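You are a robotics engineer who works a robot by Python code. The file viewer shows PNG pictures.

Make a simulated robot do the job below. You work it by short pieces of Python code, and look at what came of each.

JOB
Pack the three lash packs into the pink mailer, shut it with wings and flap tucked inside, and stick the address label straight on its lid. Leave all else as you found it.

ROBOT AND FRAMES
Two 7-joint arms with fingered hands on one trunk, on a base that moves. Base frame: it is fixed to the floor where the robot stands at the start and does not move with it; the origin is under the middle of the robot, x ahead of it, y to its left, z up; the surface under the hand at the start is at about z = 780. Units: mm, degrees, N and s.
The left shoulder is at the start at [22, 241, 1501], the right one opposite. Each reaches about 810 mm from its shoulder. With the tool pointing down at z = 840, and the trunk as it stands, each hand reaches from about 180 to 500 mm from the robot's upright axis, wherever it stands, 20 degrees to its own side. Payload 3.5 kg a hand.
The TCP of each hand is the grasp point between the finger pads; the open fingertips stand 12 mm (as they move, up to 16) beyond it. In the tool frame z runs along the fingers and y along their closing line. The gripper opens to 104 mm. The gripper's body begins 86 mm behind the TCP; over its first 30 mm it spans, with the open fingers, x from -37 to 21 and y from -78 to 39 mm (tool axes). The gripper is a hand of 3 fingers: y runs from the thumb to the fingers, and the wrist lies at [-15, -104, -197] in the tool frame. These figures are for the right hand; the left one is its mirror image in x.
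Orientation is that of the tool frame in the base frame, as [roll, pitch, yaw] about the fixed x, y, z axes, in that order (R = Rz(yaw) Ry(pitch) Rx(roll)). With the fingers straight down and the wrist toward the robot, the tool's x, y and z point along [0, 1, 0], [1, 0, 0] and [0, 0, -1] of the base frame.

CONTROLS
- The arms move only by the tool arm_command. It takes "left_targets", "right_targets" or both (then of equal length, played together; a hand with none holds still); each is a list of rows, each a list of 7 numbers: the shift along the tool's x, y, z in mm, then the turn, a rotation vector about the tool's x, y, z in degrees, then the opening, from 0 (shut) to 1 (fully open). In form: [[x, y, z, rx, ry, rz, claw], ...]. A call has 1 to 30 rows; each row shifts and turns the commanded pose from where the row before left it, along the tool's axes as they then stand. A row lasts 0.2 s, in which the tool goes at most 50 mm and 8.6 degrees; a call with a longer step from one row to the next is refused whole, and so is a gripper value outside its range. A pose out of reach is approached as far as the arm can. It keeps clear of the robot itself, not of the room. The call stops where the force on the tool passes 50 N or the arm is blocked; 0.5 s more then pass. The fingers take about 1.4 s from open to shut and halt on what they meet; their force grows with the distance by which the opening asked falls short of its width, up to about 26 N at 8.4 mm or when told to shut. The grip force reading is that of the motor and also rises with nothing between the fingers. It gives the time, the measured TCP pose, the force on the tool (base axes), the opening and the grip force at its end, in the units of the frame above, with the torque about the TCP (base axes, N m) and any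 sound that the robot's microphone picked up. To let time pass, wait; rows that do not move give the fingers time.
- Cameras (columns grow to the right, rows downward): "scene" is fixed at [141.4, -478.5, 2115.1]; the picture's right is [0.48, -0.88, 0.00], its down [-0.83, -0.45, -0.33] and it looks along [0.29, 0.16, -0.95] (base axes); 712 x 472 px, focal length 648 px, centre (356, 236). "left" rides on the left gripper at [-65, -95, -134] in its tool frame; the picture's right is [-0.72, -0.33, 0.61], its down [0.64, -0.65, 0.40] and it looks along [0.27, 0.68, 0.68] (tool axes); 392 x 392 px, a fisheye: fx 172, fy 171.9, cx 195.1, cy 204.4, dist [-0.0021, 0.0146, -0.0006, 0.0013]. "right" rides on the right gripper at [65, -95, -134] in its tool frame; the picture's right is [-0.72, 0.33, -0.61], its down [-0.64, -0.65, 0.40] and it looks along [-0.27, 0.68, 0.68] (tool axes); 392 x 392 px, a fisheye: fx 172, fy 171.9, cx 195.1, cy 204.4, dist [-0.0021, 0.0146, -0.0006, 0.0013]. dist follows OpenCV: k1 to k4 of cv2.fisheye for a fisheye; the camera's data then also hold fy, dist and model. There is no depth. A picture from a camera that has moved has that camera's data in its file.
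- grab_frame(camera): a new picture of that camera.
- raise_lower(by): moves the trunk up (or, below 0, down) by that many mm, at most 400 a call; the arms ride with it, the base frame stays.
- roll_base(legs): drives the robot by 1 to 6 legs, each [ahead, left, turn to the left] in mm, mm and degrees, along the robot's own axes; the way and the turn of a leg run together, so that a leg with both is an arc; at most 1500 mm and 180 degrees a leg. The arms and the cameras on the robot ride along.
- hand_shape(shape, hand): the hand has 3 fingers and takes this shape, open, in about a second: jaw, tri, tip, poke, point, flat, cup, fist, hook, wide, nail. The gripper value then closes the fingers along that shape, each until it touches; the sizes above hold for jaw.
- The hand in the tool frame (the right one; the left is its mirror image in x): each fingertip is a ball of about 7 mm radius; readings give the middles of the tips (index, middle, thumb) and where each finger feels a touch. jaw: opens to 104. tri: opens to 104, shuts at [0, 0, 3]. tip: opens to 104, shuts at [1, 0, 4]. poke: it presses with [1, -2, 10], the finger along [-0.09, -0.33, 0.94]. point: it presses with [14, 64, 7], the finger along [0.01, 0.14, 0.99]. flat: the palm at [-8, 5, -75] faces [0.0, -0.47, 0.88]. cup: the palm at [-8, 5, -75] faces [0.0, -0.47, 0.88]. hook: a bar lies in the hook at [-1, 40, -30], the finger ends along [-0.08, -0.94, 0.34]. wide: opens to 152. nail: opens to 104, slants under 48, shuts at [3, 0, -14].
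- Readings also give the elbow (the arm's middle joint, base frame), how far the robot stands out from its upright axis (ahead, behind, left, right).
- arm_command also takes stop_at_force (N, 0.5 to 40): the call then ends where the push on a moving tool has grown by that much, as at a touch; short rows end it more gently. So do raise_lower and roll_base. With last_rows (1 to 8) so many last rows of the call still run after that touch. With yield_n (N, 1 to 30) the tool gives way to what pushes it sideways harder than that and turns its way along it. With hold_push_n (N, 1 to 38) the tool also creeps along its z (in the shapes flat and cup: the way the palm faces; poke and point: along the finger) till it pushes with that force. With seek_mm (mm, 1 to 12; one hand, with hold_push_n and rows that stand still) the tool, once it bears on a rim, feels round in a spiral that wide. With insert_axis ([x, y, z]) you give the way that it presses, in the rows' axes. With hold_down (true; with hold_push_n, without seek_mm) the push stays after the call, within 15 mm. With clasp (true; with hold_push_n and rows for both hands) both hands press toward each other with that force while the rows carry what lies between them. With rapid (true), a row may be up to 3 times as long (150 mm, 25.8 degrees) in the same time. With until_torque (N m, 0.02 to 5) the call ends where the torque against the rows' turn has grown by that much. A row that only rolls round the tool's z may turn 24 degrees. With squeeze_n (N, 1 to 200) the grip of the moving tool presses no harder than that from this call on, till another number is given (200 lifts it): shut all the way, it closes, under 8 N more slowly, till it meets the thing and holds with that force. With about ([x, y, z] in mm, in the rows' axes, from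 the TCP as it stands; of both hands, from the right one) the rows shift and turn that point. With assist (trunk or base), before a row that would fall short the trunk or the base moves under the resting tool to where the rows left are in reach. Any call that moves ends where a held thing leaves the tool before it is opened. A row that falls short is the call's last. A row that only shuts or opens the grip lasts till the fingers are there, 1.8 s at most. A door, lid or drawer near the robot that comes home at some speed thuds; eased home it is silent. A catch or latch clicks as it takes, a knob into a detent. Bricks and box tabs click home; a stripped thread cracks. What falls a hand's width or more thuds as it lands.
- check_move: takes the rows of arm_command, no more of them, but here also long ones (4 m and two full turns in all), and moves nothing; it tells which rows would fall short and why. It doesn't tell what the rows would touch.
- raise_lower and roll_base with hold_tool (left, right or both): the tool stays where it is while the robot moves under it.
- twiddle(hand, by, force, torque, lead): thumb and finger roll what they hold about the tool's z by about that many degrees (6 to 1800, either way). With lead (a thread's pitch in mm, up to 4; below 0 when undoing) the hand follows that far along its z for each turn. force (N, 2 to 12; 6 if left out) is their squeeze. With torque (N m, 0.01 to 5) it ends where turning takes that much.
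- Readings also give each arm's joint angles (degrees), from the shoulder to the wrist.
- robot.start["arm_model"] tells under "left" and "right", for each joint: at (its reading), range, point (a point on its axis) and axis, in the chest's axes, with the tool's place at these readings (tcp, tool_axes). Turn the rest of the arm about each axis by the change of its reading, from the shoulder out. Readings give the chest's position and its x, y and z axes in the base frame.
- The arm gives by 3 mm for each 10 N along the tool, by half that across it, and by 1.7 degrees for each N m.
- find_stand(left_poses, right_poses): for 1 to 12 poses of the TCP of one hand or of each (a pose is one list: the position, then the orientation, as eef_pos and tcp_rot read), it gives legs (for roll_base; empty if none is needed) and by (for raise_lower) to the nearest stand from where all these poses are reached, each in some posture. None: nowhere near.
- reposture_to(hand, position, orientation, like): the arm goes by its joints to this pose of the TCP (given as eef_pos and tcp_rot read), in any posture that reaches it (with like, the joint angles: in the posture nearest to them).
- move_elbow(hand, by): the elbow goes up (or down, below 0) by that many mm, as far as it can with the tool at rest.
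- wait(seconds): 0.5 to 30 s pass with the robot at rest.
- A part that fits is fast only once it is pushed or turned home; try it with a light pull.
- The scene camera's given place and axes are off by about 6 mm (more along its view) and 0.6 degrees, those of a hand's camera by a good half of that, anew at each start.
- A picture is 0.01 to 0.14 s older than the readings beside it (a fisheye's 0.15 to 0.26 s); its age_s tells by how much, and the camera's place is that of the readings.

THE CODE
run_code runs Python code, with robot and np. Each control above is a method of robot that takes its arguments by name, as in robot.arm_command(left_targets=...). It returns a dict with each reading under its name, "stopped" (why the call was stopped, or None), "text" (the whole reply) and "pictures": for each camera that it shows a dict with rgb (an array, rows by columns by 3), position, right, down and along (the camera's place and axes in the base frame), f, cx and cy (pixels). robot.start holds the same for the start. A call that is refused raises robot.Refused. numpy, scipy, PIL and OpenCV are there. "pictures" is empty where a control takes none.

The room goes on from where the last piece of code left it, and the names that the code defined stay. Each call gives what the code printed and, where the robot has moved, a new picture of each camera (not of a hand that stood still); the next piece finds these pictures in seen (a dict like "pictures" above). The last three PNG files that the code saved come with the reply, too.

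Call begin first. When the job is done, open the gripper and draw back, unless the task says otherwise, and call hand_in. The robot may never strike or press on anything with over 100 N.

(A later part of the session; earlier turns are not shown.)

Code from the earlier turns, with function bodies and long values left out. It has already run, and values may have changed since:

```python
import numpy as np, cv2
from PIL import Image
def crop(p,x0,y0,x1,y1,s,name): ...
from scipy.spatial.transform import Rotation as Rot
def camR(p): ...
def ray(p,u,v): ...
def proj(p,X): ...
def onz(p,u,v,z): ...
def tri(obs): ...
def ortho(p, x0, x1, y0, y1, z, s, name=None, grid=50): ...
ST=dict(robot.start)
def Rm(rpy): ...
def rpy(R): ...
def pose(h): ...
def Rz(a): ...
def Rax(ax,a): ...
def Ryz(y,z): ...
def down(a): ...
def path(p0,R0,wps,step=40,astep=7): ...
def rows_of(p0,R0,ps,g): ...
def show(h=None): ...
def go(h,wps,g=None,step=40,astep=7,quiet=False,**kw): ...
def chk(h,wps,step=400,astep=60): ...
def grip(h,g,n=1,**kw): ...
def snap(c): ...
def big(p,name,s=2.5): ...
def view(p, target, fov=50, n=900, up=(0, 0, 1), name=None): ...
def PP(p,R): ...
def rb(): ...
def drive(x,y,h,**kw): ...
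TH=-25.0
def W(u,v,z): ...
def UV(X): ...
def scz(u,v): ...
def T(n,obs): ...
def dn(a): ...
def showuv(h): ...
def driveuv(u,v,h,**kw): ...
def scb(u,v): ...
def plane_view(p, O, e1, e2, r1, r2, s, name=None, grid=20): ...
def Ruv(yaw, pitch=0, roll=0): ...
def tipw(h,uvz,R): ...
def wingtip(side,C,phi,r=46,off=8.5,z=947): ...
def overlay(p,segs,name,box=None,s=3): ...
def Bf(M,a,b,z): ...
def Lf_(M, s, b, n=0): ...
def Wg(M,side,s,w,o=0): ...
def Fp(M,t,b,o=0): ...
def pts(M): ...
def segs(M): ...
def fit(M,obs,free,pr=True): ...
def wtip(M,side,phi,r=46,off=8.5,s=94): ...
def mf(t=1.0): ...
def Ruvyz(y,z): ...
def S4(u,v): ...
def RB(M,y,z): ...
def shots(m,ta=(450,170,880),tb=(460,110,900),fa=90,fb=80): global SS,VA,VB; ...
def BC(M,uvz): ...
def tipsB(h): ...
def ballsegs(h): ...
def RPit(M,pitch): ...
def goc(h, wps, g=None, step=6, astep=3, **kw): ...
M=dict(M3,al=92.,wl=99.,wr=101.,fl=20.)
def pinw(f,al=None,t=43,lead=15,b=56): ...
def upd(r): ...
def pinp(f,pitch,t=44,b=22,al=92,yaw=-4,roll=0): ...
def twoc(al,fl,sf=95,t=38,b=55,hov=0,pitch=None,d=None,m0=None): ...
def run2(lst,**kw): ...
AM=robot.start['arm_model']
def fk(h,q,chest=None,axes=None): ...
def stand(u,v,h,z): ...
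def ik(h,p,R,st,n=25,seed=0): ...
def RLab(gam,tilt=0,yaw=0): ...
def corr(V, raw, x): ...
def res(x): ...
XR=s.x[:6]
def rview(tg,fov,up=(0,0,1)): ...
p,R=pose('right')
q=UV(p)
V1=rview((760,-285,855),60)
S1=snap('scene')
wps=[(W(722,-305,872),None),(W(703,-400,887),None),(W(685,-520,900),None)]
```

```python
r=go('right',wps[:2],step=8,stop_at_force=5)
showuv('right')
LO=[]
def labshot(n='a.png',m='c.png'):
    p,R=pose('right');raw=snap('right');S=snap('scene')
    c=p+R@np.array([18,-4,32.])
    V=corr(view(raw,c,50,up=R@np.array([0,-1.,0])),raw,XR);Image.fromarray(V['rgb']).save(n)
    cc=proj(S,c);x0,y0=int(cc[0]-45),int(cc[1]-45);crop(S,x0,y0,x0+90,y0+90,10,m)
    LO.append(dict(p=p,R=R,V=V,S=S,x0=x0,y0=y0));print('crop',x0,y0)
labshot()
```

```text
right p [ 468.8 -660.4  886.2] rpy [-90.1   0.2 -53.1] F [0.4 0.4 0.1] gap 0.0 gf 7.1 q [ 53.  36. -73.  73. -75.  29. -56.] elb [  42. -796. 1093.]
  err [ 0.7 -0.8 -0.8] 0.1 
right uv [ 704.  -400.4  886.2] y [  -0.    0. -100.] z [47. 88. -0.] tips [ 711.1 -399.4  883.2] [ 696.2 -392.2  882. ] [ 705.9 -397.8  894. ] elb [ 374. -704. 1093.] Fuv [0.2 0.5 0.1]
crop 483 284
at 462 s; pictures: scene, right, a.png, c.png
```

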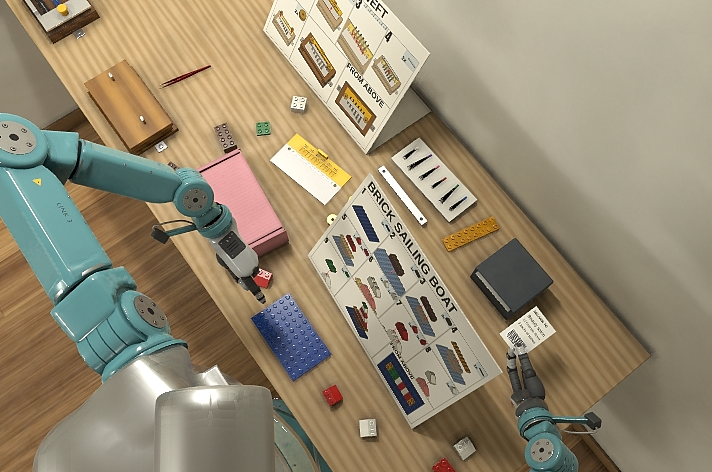

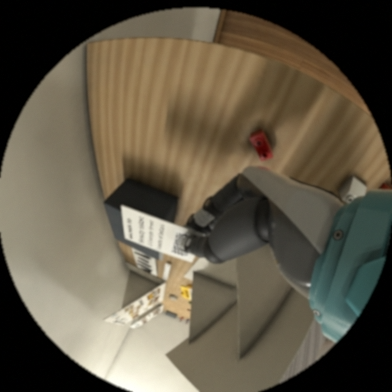

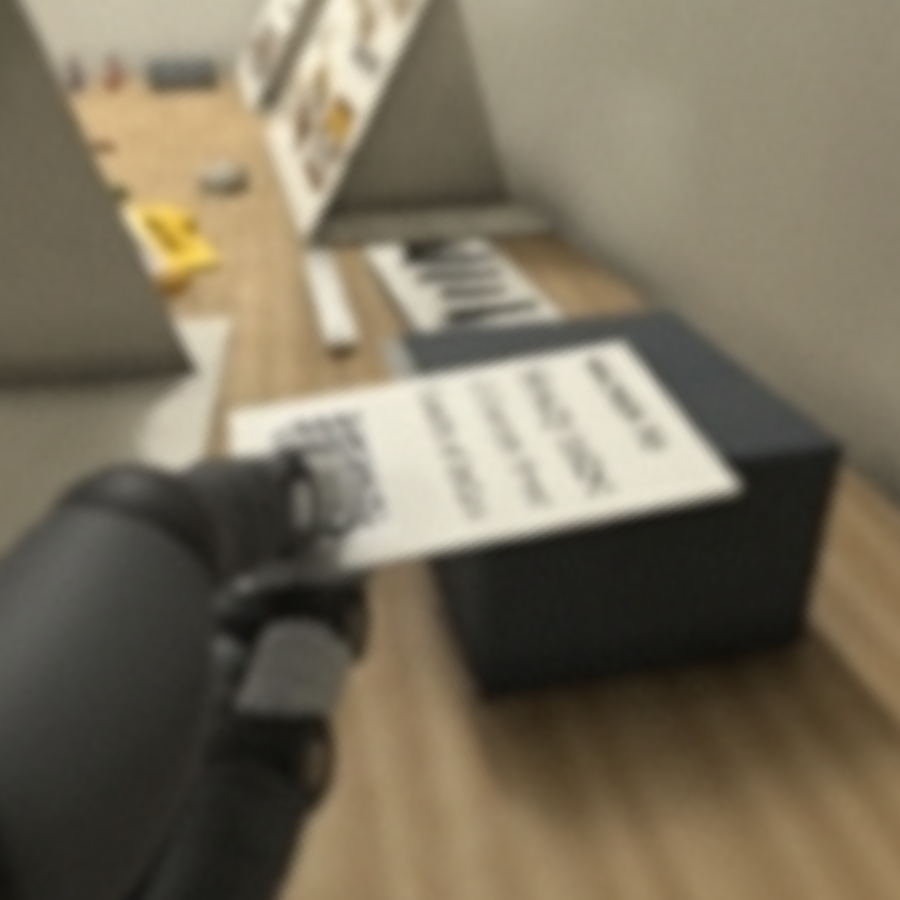

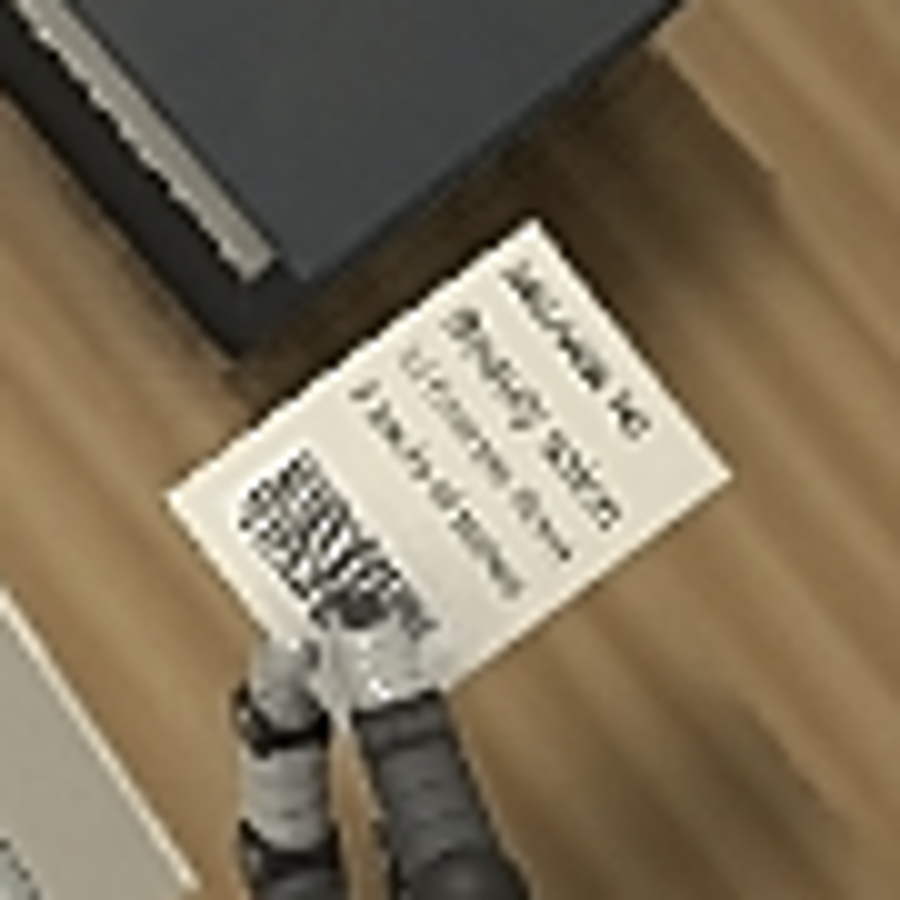

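```python
from scipy.optimize import least_squares
# label frame: X along long side (toward far end), Y left, Z up; origin at centre
LC=np.array([[-45,30,0],[-45,-30,0],[45,-30,0],[45,30,0.]]) # NL NR FR FL
R28=RLab(28)
Rl0=R28.T@Rz(TH)  # label axes in tool frame at grasp
t0=R28.T@(W(765.5,-278,856.5)-W(731.7,-296.3,853.6))
print(t0)
def labtool(x): return t0+x[:3],Rl0@Rot.from_rotvec(np.radians(x[3:6])).as_matrix()
def labfit(o,vpts,spts,verbose=True):
    def res(x):
        t,Rl=labtool(x);C=o['p']+(t+LC@Rl.T)@o['R'].T
        e=[]
        for i,uv in vpts.items(): e+=list((proj(o['V'],C[i])-uv)/3)
        for i,uv in spts.items(): e+=list((proj(o['S'],C[i])+x[6:8]-(np.array(uv)/10-0.5+[o['x0'],o['y0']]))/0.3)
        n=Rl[:,2];e.append(n@(np.array([0.5,-1.7,3.2])-t)/1.0)
        e+=list(x[6:8]/8)
        return np.array(e)
    s=least_squares(res,np.zeros(8))
    if verbose: print(s.x.round(1),res(s.x).round(1))
    return s.x
xl=labfit(LO[0],{0:(229,411),3:(626,340),2:(745,489)},{0:(166,497),3:(534,218),2:(734,474)})
tl,Rl=labtool(xl);print(tl,Rl.round(3));print('corners tool',tl+LC@Rl.T)
print('pinch in label frame',Rl.T@(np.array([0.5,-1.7,3.2])-tl))
for t in ST['right_fingertips']: print(Rl.T@(np.array(t)-tl))
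```

```text
[21.3 -2.9 32. ]
[ 0.4 -4.7 -2.4  6.  -6.1 -0.3 -4.2  2.4] [ 1.2  0.2 -0.6 -0.4 -0.5  0.7 -0.6  0.4  0.2 -0.1  0.5 -0.3 -1.1 -0.5  0.3]
[21.7 -7.6 29.7] [[ 0.9 -0.5 -0. ]
 [-0.1 -0.1 -1. ]
 [ 0.5  0.9 -0.1]]
corners tool [[-32.1  -5.9  35.4]
 [ -4.1   0.3 -17.2]
 [ 75.4  -9.2  23.9]
 [ 47.4 -15.5  76.6]]
pinch in label frame [-31.4 -14.   -1.1]
[-26.8 -16.1  -6.1]
[-41.8  -9.   -6.5]
[-30.9 -13.3   4.9]
at 462 s; pictures: none, as the robot has not moved
```

```python
ZL=71.8
def labpose(phi,dz=0,a=-67,b=0,dyaw=0,roll=0):
    Rb=Rz(TH+M['yaw']+dyaw)@Rax([0,1,0],phi)@Rax([1,0,0],roll)
    far=W(*Bf(M,a+45,b,ZL+0.5+dz))
    c=far-Rb@np.array([45,0,0.])
    R=Rb@Rl.T;return c-R@tl,R
pp,Rp=labpose(14)
print(UV(pp),BC(M,UV(pp)),(Rz(-TH)@Rp).round(2))
for t in ST['right_fingertips']+[[-15,-104,-197],[-37,39,-86],[21,39,-86],[0,25,-40]]: print(t,BC(M,UV(pp+Rp@np.array(t))).round(1))
RLp=Ruv(-92,0);pL=tipw('left',Bf(M,-28,0,ZL+9),RLp)[0]
rg=np.array(AM['right']['range'])
def ikc(h,p,R,st,q0,w=0.02):
    rg=np.array(AM[h]['range']);q0=np.clip(q0,rg[:,0]+3.1,rg[:,1]-3.1)
    def res(q):
        a,b,_=fk(h,q,*st);return np.r_[a-p,200*Rot.from_matrix(b.T@R).as_rotvec(),w*(q-q0)]
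    s=least_squares(res,q0,bounds=(rg[:,0]+3,rg[:,1]-3));return s.x,np.linalg.norm(res(s.x)[:6]),UV(fk(h,s.x,*st)[2][3])
for (u,v,hh,z) in [(0,200,0,1349),(-14,250,0,1349),(-60,250,0,1262),(-60,200,0,1262),(-40,280,0,1262),(-20,300,0,1262),(-40,300,-15,1262),(-40,200,15,1262)]:
    st=stand(u,v,hh,z)
    q,e,el=ikc('right',pp,Rp,st,np.array(ST['right_joint angles']))
    ql,e2,el2=ikc('left',pL,RLp,st,np.array(ST['left_joint angles']))
    print((u,v,hh,z),'R',q.round(),round(e,1),el.round(),'L',ql.round(),round(e2,1),el2.round())
```

```text
[394.6 178.8 869.1] [-98.7 -16.7  89.1] [[ 0.8 -0.3  0.5]
 [-0.6 -0.1  0.8]
 [-0.3 -0.9 -0.2]]
[5.8, 3.0, 4.2] [-93.1 -16.1  83.7]
[-10.7, 4.2, 3.6] [-107.7   -9.    87. ]
[0.4, -7.8, 3.2] [-94.4 -13.3  95.4]
[-15, -104, -197] [-156.5 -171.8  238.9]
[-37, 39, -86] [-178.6  -79.    83.5]
[21, 39, -86] [-129.5 -106.1   68.6]
[0, 25, -40] [-123.7  -54.5   75.6]
(0, 200, 0, 1349) R [  28.   33.  -68.   93. -125.   38.   -4.] 0.0 [ 161. -181. 1110.] L [ 57.  13. -81.  47. 103. -51. -76.] 0.0 [ 284.  482. 1178.]
(-14, 250, 0, 1349) R [  34.   40.  -74.   92. -112.   32.  -11.] 0.0 [ 160. -164. 1140.] L [ 59.  -0. -80.  29. 105. -53. -82.] 0.1 [ 277.  461. 1185.]
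(-60, 250, 0, 1262) R [  47.   44.  -74.  102. -109.   41.   -3.] 0.0 [ 153. -181. 1091.] L [ 70.   4. -80.  37. 105. -59. -72.] 0.1 [ 266.  481. 1138.]
(-60, 200, 0, 1262) R [  45.   36.  -71.  100. -118.   45.    3.] 0.0 [ 163. -195. 1067.] L [ 70.  12. -79.  45. 105. -60. -73.] 0.1 [ 262.  477. 1135.]
(-40, 280, 0, 1262) R [  45.   51.  -74.  106. -108.   38.   -5.] 0.0 [ 152. -176. 1103.] L [ 70.   4. -82.  45. 102. -56. -65.] 0.1 [ 284.  512. 1134.]
(-20, 300, 0, 1262) R [  43.   56.  -74.  110. -107.   37.   -7.] 0.0 [ 153. -174. 1112.] L [ 69.   5. -83.  52.  98. -53. -58.] 0.0 [ 302.  536. 1130.]
(-40, 300, -15, 1262) R [ 59.  34. -85.  91. -93.  42. -20.] 0.0 [ 116. -140. 1104.] L [ 65.  28. -79.  71.  92. -49. -46.] 0.0 [ 336.  569. 1125.]
(-40, 200, 15, 1262) R [  21.   52.  -51.  117. -131.   44.   15.] 0.0 [ 197. -216. 1068.] L [ 72. -18. -78.  12. 105. -66. -91.] 11.3 [ 226.  398. 1156.]
at 462 s; pictures: none, as the robot has not moved
```

```python
def labpose2(rho,dz=0,a=-67,b=0,dyaw=0,phi=0):
    # left long edge on the lid, label rising toward the right by rho
    Rb=Rz(TH+M['yaw']+dyaw)@Rax([0,1,0],phi)@Rax([1,0,0],-rho)
    e=W(*Bf(M,a,b+30,ZL+0.5+dz))
    c=e-Rb@np.array([0,30,0.])
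    R=Rb@Rl.T;return c-R@tl,R
pp,Rp=labpose2(23)
print(UV(pp),BC(M,UV(pp)),(Rz(-TH)@Rp).round(2))
for t in ST['right_fingertips']+[[-15,-104,-197],[-37,39,-86],[21,39,-86],[-18,28,-40]]: print(t,BC(M,UV(pp+Rp@np.array(t))).round(1))
pL=tipw('left',Bf(M,-90,24,ZL+11),RLp)[0]
for (u,v,hh,z) in [(-14,250,0,1349),(-14,200,0,1349),(-40,220,0,1349),(-40,220,0,1400),(-60,250,0,1262)]:
    st=stand(u,v,hh,z)
    q,e,el=ikc('right',pp,Rp,st,np.array(ST['right_joint angles']))
    ql,e2,el2=ikc('left',pL,RLp,st,np.array(ST['left_joint angles']))
    print((u,v,hh,z),'R',q.round(),round(e,1),el.round(),'L',ql.round(),round(e2,1),el2.round())
r=go('right',[(W(685,-520,900),None)],step=20)
if not r['stopped']:
    r=upd(robot.raise_lower(by=87));print(r['stopped'],ST['chest position']);showuv('right');showuv('left')
if not r['stopped']:
    r=driveuv(-108,-305.7,0);showuv('right');showuv('left')
labshot()
```

```text
[393.1 181.8 868.4] [-100.5  -13.9   88.4] [[ 0.8 -0.1  0.5]
 [-0.5 -0.5  0.7]
 [ 0.1 -0.9 -0.5]]
[5.8, 3.0, 4.2] [-93.8 -14.8  84.6]
[-10.7, 4.2, 3.6] [-108.8   -8.4   81.6]
[0.4, -7.8, 3.2] [-97.9  -7.9  93.8]
[-15, -104, -197] [-192.8 -105.3  270. ]
[-37, 39, -86] [-176.6  -80.9   90. ]
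[21, 39, -86] [-125.4 -106.9   98.2]
[-18, 28, -40] [-137.7  -49.5   80.5]
(-14, 250, 0, 1349) R [  27.   33.  -67.  102. -155.   59.    5.] 0.0 [ 145. -131. 1109.] L [ 54.  19. -83.  65.  93. -46. -61.] 0.0 [ 257.  562. 1169.]
(-14, 200, 0, 1349) R [  29.   25.  -70.   98. -158.   62.    9.] 0.0 [ 160. -142. 1098.] L [ 53.  26. -82.  68.  96. -48. -66.] 0.0 [ 246.  547. 1173.]
(-40, 220, 0, 1349) R [  33.   27.  -70.   95. -153.   59.    6.] 0.0 [ 147. -132. 1110.] L [ 56.  19. -82.  58. 100. -49. -71.] 0.0 [ 235.  532. 1175.]
(-40, 220, 0, 1400) R [  29.   22.  -69.   82. -154.   50.    2.] 0.0 [ 134. -109. 1147.] L [ 51.   9. -80.  36. 106. -50. -88.] 0.1 [ 226.  480. 1209.]
(-60, 250, 0, 1262) R [  44.   36.  -70.  110. -143.   68.   10.] 0.0 [ 161. -147. 1066.] L [ 66.  21. -81.  70.  95. -54. -55.] 0.0 [ 246.  573. 1123.]
right p [ 400.4 -761.8  901.8] rpy [-90.1   0.3 -53.4] F [0.3 0.5 0.1] gap 0.0 gf 6.9 q [ 46.  50. -62.  75. -62.  39. -73.] elb [ -23. -827. 1107.]
  err [-0.7 -1.   1.8] 0.3 
None [-1.7, -336.3, 1348.7]
right uv [ 685.3 -520.5  986.3] y [  -0.   -0. -100.] z [47. 88. -0.] tips [ 692.4 -519.5  983.3] [ 677.5 -512.2  982.1] [ 687.1 -517.8  994.1] elb [ 321. -743. 1175.] Fuv [-0.7 -0.4 -0.1]
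left uv [ 361.8   22.  1013.2] y [ 18. -98.  -0.] z [  -0.   -0. -100.] tips [ 359.7  -41.9 1013.4] [ 370.3   31.1 1071. ] [ 348.9  -10.6 1040.1] elb [ 161.  239. 1380.] Fuv [0.9 0.6 0.6]
None [-227.3 -231.9  -24.7]
uv [-108.  -306.2    0. ]
right uv [ 448.2 -519.8  986.8] y [  -0.    0. -100.] z [47. 88.  0.] tips [ 455.3 -518.8  983.8] [ 440.3 -511.   983.4] [ 450.  -517.2  994.6] elb [  85. -740. 1176.] Fuv [-0.1  0.3  0.6]
left uv [ 125.4   23.8 1014.5] y [ 18. -98.  -0.] z [  -0.    0. -100.] tips [ 123.3  -40.1 1014.7] [ 133.8   33.  1072.3] [ 112.4   -8.8 1041.4] elb [ -74.  236. 1381.] Fuv [ 0.4 -0.4 -0.1]
crop 430 423
at 467 s; pictures: scene, right, left, a.png, c.png
```

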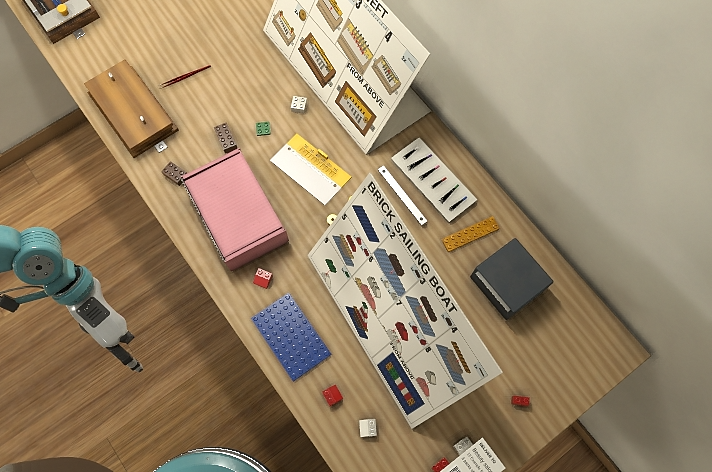

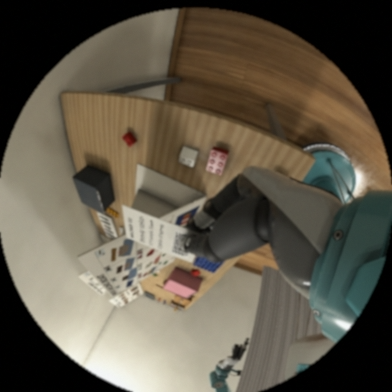

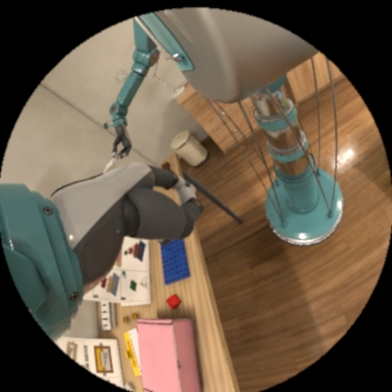

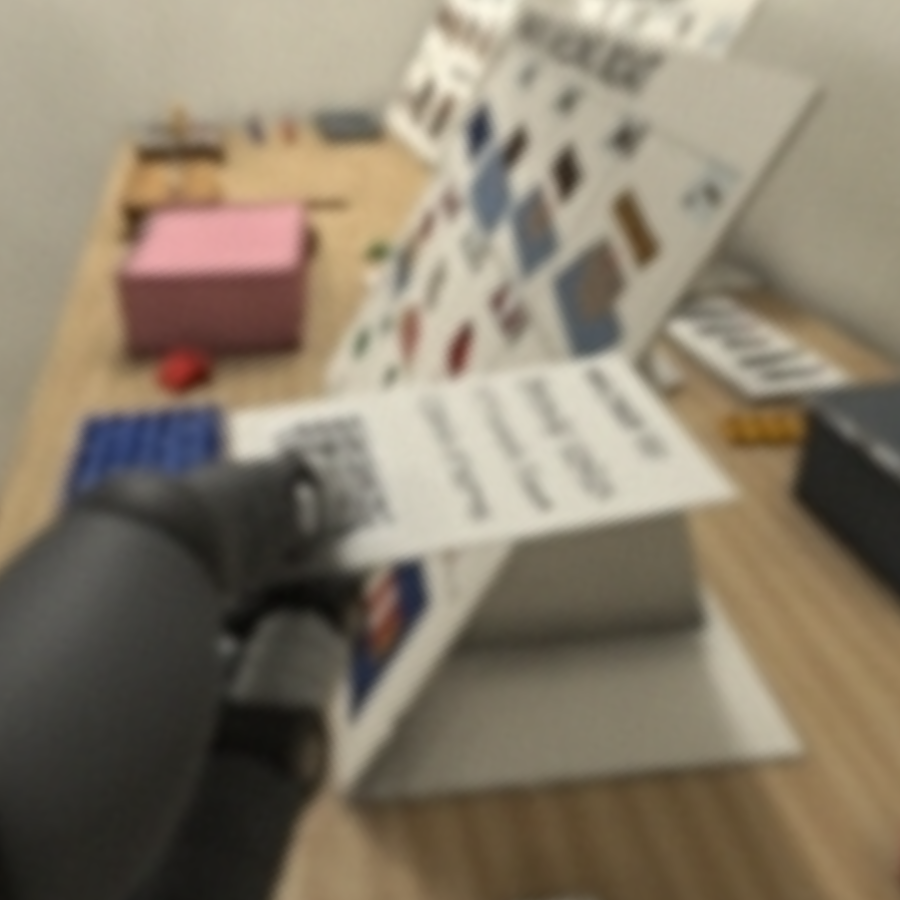

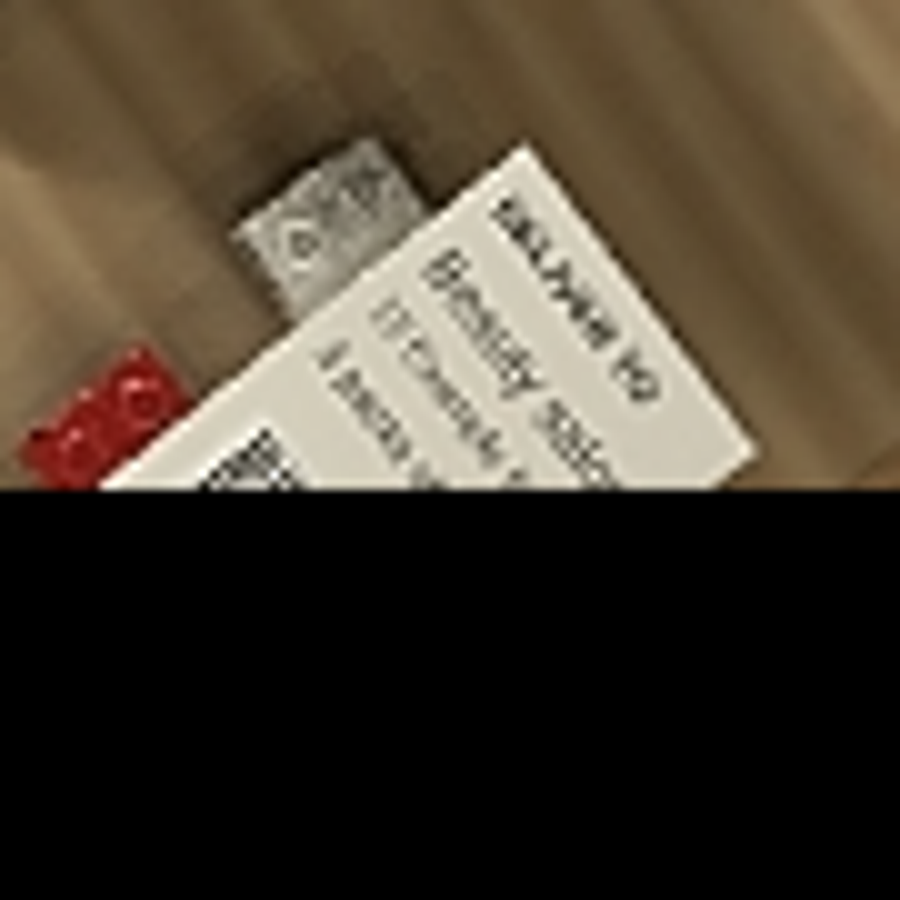

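```python
S_pre=snap('scene')
Rmid=labpose2(10)[1]
wps=[(W(340,-480,990),None),(W(320,-374,990),Rmid)]
c=chk('right',wps)
if 'every row' in c['text']:
    r=go('right',wps,step=25,astep=4);showuv('right')
    if not r['stopped']:
        r=driveuv(-108,250,0);showuv('right');showuv('left')
labshot()
```

```text
every row is in reach
right fingertips at the last pose, as now bent (base frame): [[139.0, -479.0, 986.0], [130.0, -464.0, 985.0], [137.0, -472.0, 997.0]]
right p [ 131.7 -474.8  988.8] rpy [-107.    -2.   -58.8] F [-0.1  1.4  0.5] gap 0.0 gf 6.5 q [  36.   43.  -64.  116. -138.   56.    8.] elb [-246. -695. 1158.]
  err [-0.3 -0.6 -1.2] 0.1 
right uv [ 320.  -374.7  988.8] y [-13. -26. -96.] z [ 54.  79. -29.] tips [ 326.5 -375.9  987.4] [ 312.5 -367.4  983.2] [ 322.9 -369.8  996.3] elb [  71. -734. 1158.] Fuv [-0.7  1.2  0.5]
None [  6.9 260.  -25. ]
uv [-103.6  238.6    0. ]
right uv [325.8 168.4 989.2] y [-14. -26. -96.] z [ 54.  79. -29.] tips [332.2 167.1 987.8] [318.2 175.6 983.6] [328.7 173.2 996.7] elb [  72. -184. 1157.] Fuv [0.1 0.6 0.2]
left uv [ 132.2  568.2 1014.9] y [ 17. -98.  -0.] z [  -0.    0. -100.] tips [ 129.9  504.4 1015. ] [ 140.8  577.3 1072.7] [ 119.3  535.6 1041.8] elb [ -71.  781. 1380.] Fuv [-0.5 -0.   0.7]
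crop 146 152
at 473 s; pictures: scene, right, left, a.png, c.png
```

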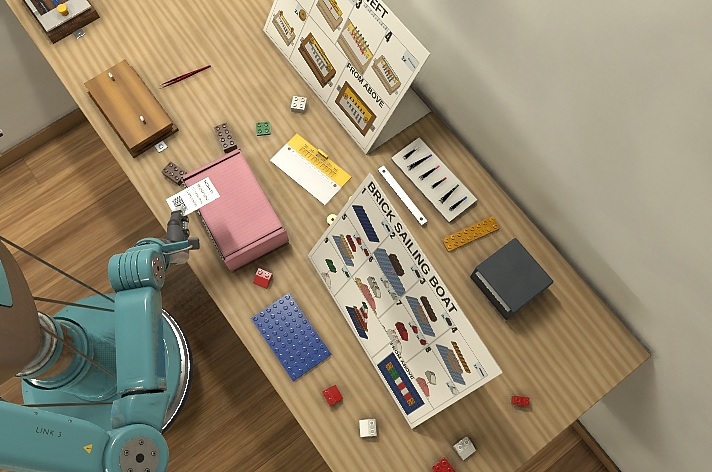

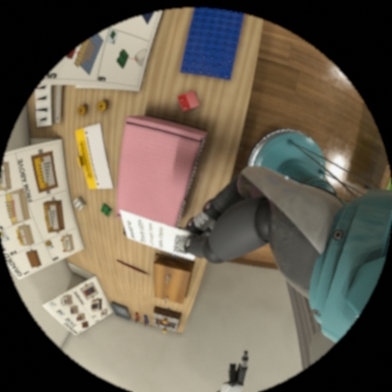

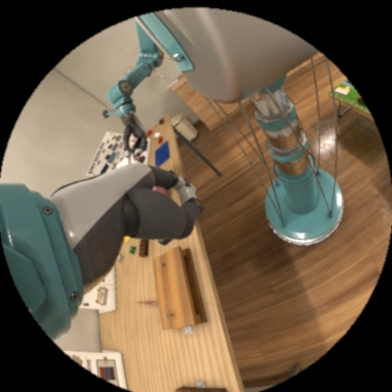

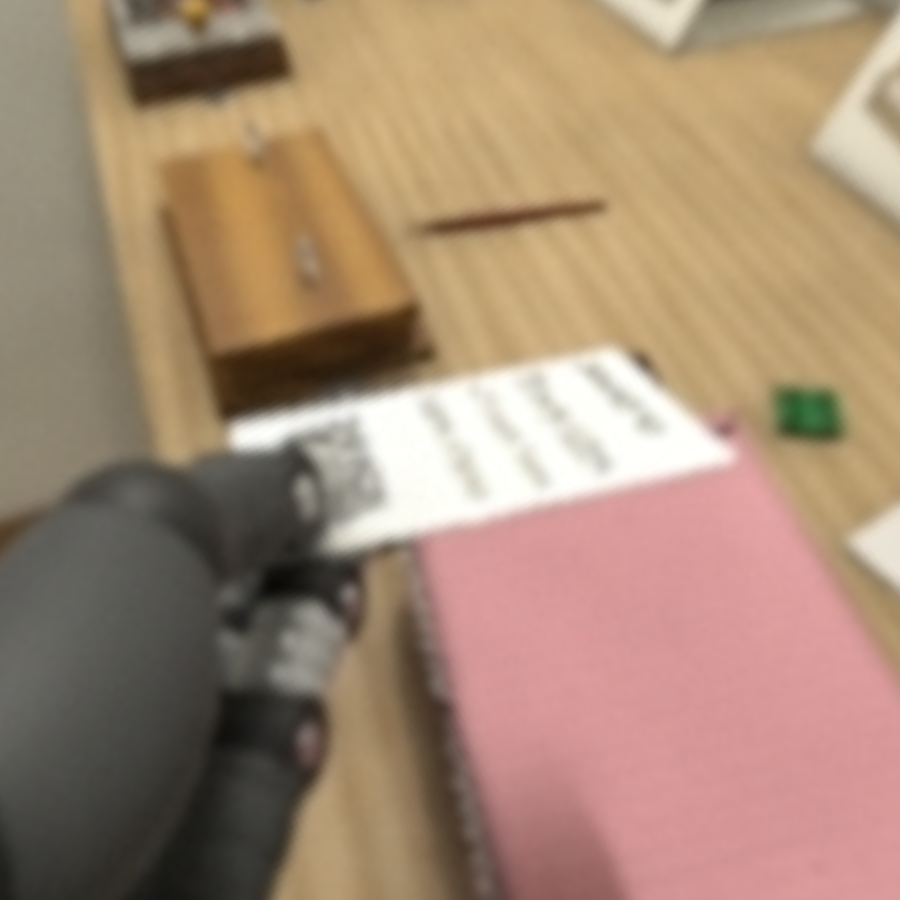

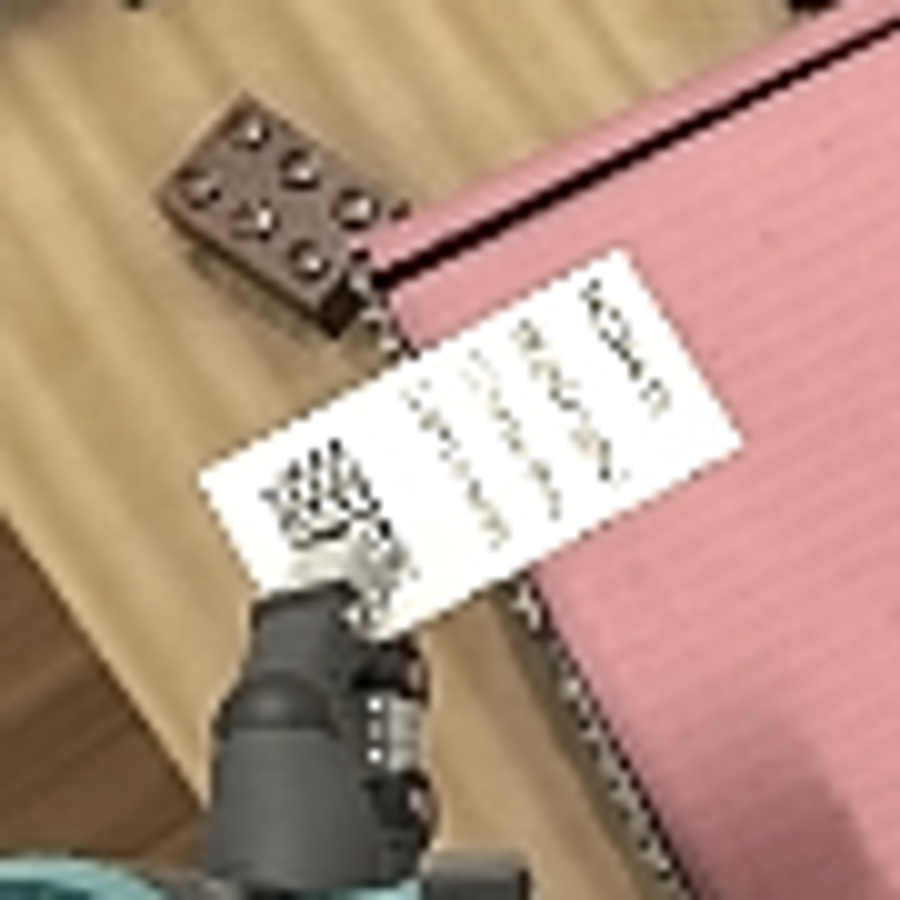

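```python
xl=labfit(LO[-1],{0:(227,424),3:(613,346),2:(738,456)},{0:(197,477),3:(621,248),2:(742,440)})
tl,Rl=labtool(xl);print(tl,Rl.round(3));print('corners tool',tl+LC@Rl.T)
print('pinch in label frame',Rl.T@(np.array([0.5,-1.7,3.2])-tl))
r=mf(1.0)
print(ST['right_fingertips'],ST['right_grip_force'])
for t in ST['right_fingertips']: print(Rl.T@(np.array(t)-tl))
labshot()
```

```text
[-1.6 -4.1  1.4 -1.8 -6.6  1.3 -0.   1.3] [ 1.5  0.6 -0.3 -0.1 -0.9  0.6  0.4  0.3 -0.8 -0.8  0.4  0.5 -2.2 -0.   0.2]
[19.6 -7.  33.4] [[ 0.9 -0.5 -0.1]
 [-0.1  0.  -1. ]
 [ 0.5  0.9 -0. ]]
corners tool [[-33.9  -0.9  37.6]
 [ -4.7  -2.9 -14.7]
 [ 73.2 -13.2  29.2]
 [ 43.9 -11.2  81.5]]
pinch in label frame [-31.9 -16.8  -2.2]
meanF L [ 0.1 -0.2  0.1] R [-0.2  0.3  0.1] touch None [[6.2, -3.8, 3.4], [-11.6, -2.4, 2.7], [-0.3, -2.4, 2.4]]
[[6.0, 0.8, 2.9], [-10.5, 4.5, 3.3], [0.0, -8.8, 3.2]] 6.5
[-27.6 -19.7  -5.4]
[-42.1 -11.2  -7.1]
[-31.5 -16.8   4.9]
crop 145 152
at 474 s; pictures: scene, a.png, c.png
```

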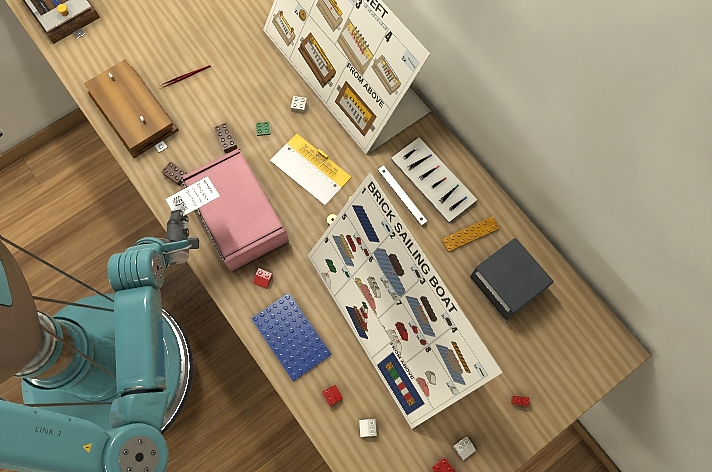

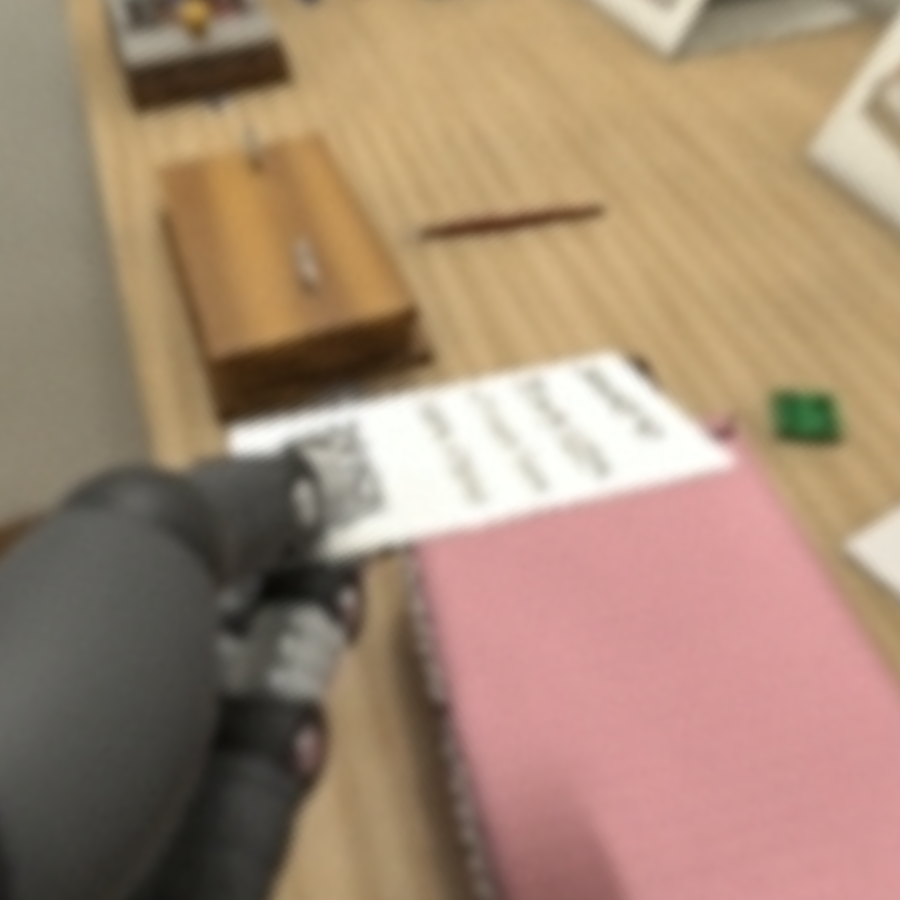

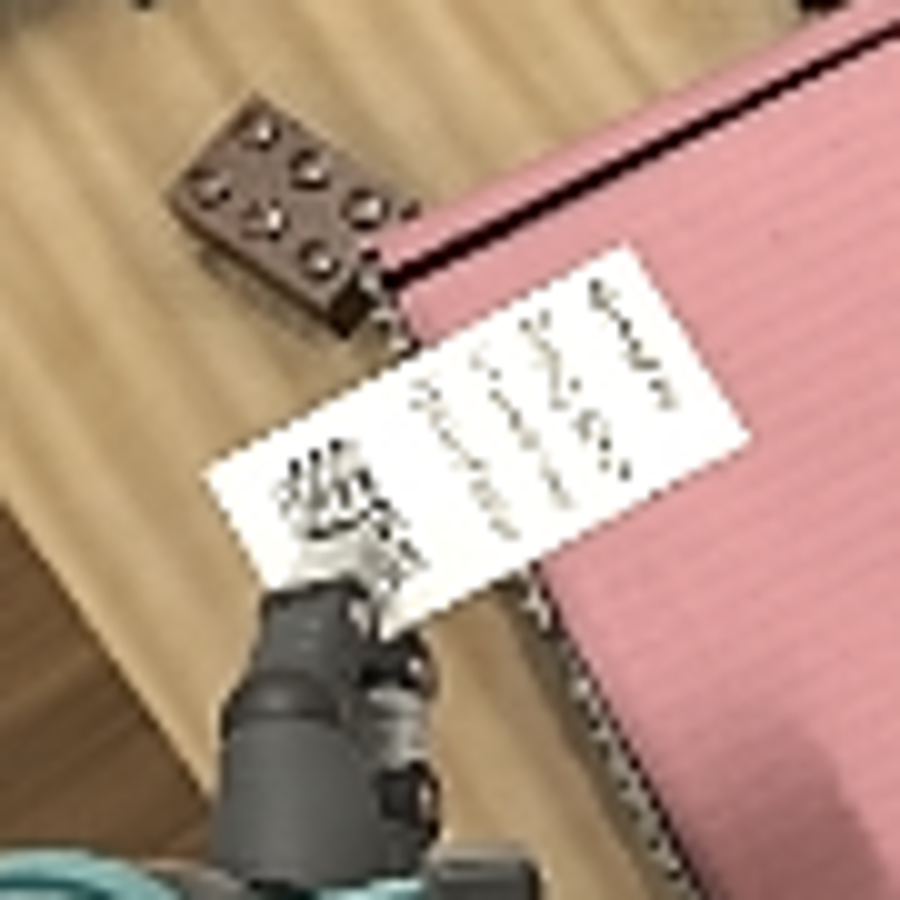

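```python
r=driveuv(-45,240,0)
pp,Rp=labpose2(22,dz=30)
print(BC(M,UV(pp)),(Rz(-TH)@Rp).round(2))
c=chk('right',[(pp,Rp),labpose2(22,dz=-3)])
if 'every row' in c['text']:
    r=go('right',[(pp,Rp)],step=20,astep=4)
def labsegs():
    p,R=pose('right');C=[UV(x) for x in p+(tl+LC@Rl.T)@R.T]
    return [(C[i],C[(i+1)%4]) for i in range(4)]
def lidsegs():
    q=[Bf(M,a,b,ZL) for a,b in [(0,97),(-133.5,97),(-133.5,-97),(0,-97)]];S=[(q[i],q[(i+1)%4]) for i in range(4)]
    q=[Bf(M,-67+a,b,ZL) for a,b,_ in LC];S+=[(q[i],q[(i+1)%4]) for i in range(4)]
    return S
labshot('x.png','c.png')
VR=rview(Bf(M,-67,0,ZL),75);overlay(VR,labsegs()+lidsegs(),'a.png',s=1)
Image.fromarray(LO[-1]['V']['rgb']).save('b.png')
crop(LO[-1]['S'],LO[-1]['x0'],LO[-1]['y0'],LO[-1]['x0']+90,LO[-1]['y0']+90,10,'c.png')
```

```text
None [ 57.  236.6 -25.2]
uv [-48.3 238.5   0. ]
[-101.1  -17.2  117.3] [[ 0.8 -0.1  0.6]
 [-0.6 -0.3  0.8]
 [ 0.1 -0.9 -0.3]]
every row is in reach
right fingertips at the last pose, as now bent (base frame): [[436.0, -9.0, 863.0], [427.0, 5.0, 859.0], [436.0, -1.0, 872.0]]
right p [429.   -6.8 895.1] rpy [-110.7   -4.2  -60.5] F [-0.3  0.1  0. ] gap 0.0 gf 6.9 q [  32.   34.  -67.   99. -147.   50.    6.] elb [  51. -186. 1125.]
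  err [-1.9 -3.  -2.2] 0.2 
crop 184 150
at 477 s; pictures: scene, right, left, a.png, b.png, c.png
```

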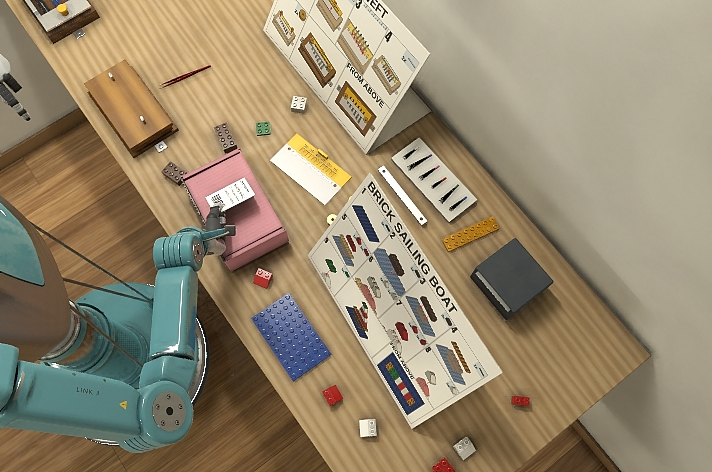

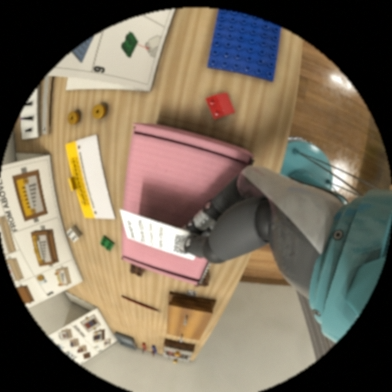

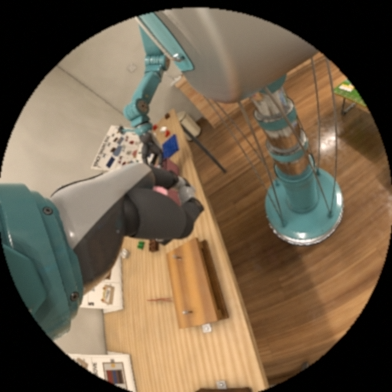

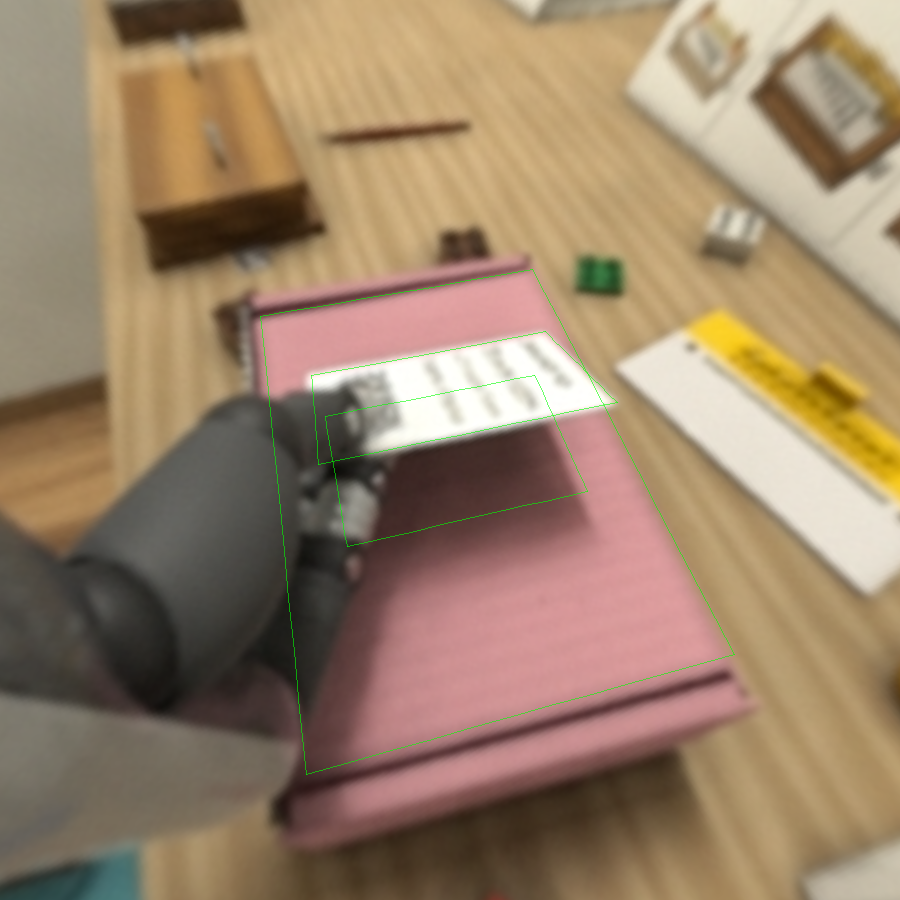

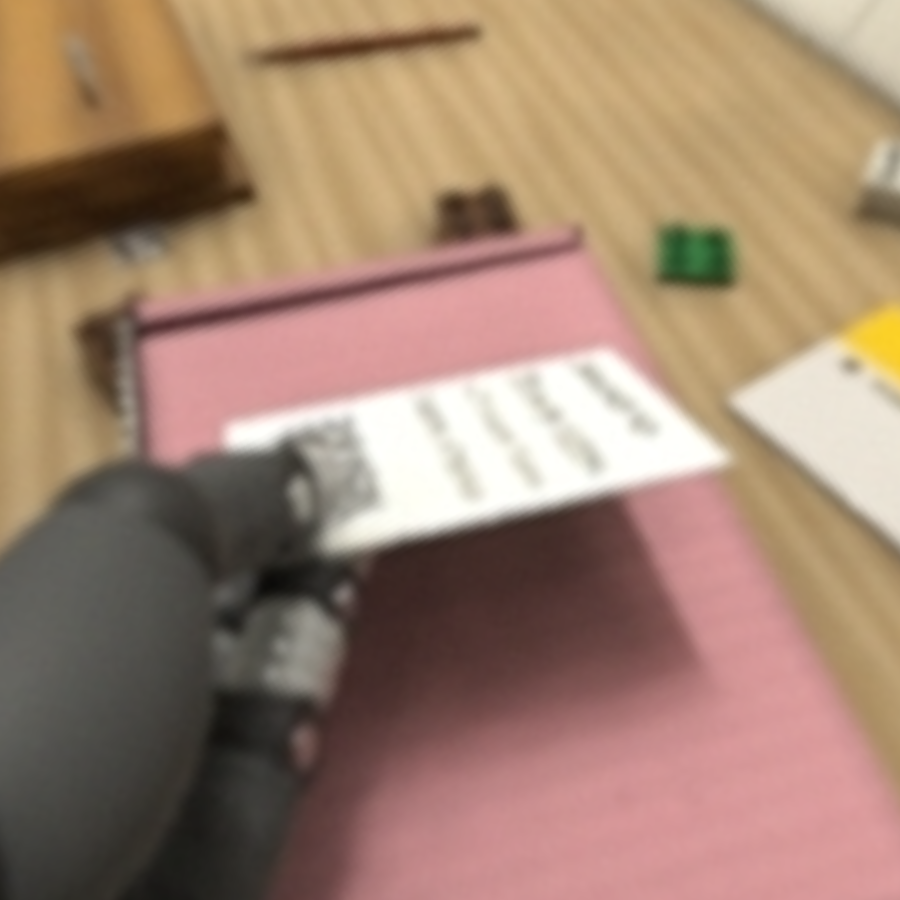

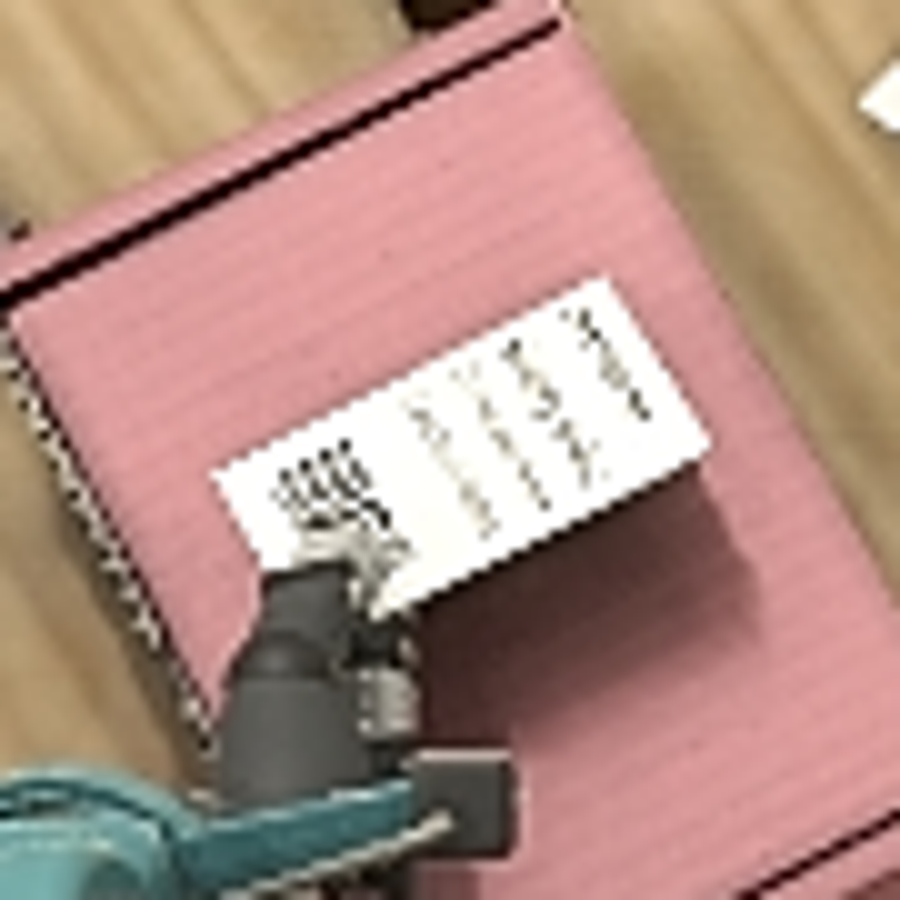

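```python
r=go('right',[labpose2(22,dz=6)],step=6,stop_at_force=3)
RLp=Ruv(-92,0)
wl=[tipw('left',(300,330,1010),RLp),tipw('left',Bf(M,-85,34,ZL+110),RLp),tipw('left',Bf(M,-85,30,ZL+45),RLp)]
c=chk('left',wl+[tipw('left',Bf(M,-85,24,ZL+5),RLp)])
if 'every row' in c['text']:
    r=go('left',wl,step=30)
showuv('right');tipsB('right');tipsB('left')
labshot('b.png','c.png')
VL=view(snap('left'),W(*Bf(M,-75,10,ZL+10)),60);overlay(VL,labsegs()+lidsegs(),'a.png',s=1)
```

```text
STOPPED stopped in row 4 (right hand): the force on the tool changed by as much as was asked; the commanded pose now lies on the row's line, as far along as the tool got
right p [432.4  -2.9 880.6] rpy [-110.8   -4.2  -60.5] F [-0.2 -0.1  0.3] gap 0.0 gf 8.4 q [  31.   33.  -68.   96. -147.   48.    5.] elb [  52. -182. 1118.]
  err [1.5 0.9 7.3] 0.2 
every row is in reach
left fingertips at the last pose, as now bent (base frame): [[466.0, 21.0, 857.0], [518.0, 73.0, 914.0], [476.0, 53.0, 884.0]]
left p [509.3  77.4 898.5] rpy [179.9  -0.1 -26.8] F [0.2 0.1 0.2] gap 0.0 gf 0.0 q [ 51.  16. -62.  60.  83. -61. -66.] elb [ 427.  394. 1161.]
  err [0.2 0.4 2.3] 0.2 
right uv [392.9 180.1 880.9] y [-15. -33. -93.] z [ 56.  75. -35.] tips [399.9 179.3 877.8] [384.9 188.3 876.1] [395.8 184.8 887.2] elb [ 125. -143. 1119.] Fuv [-0.6  0.3 -0.5]
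right tips(box) [-93.5 -15.8  97.8] [-109.4   -8.3   96.1] [-98.1 -10.7 107.2] touch [-92.6 -15.  102.9] [-108.2   -6.2  101.9] [-99.1 -12.4 102.9]
left tips(box) [-84.4  29.5 118.8] [-66.1 101.  176.3] [-91.8  61.8 145.4] touch
crop 184 151
at 483 s; pictures: scene, right, left, b.png, c.png, a.png
```

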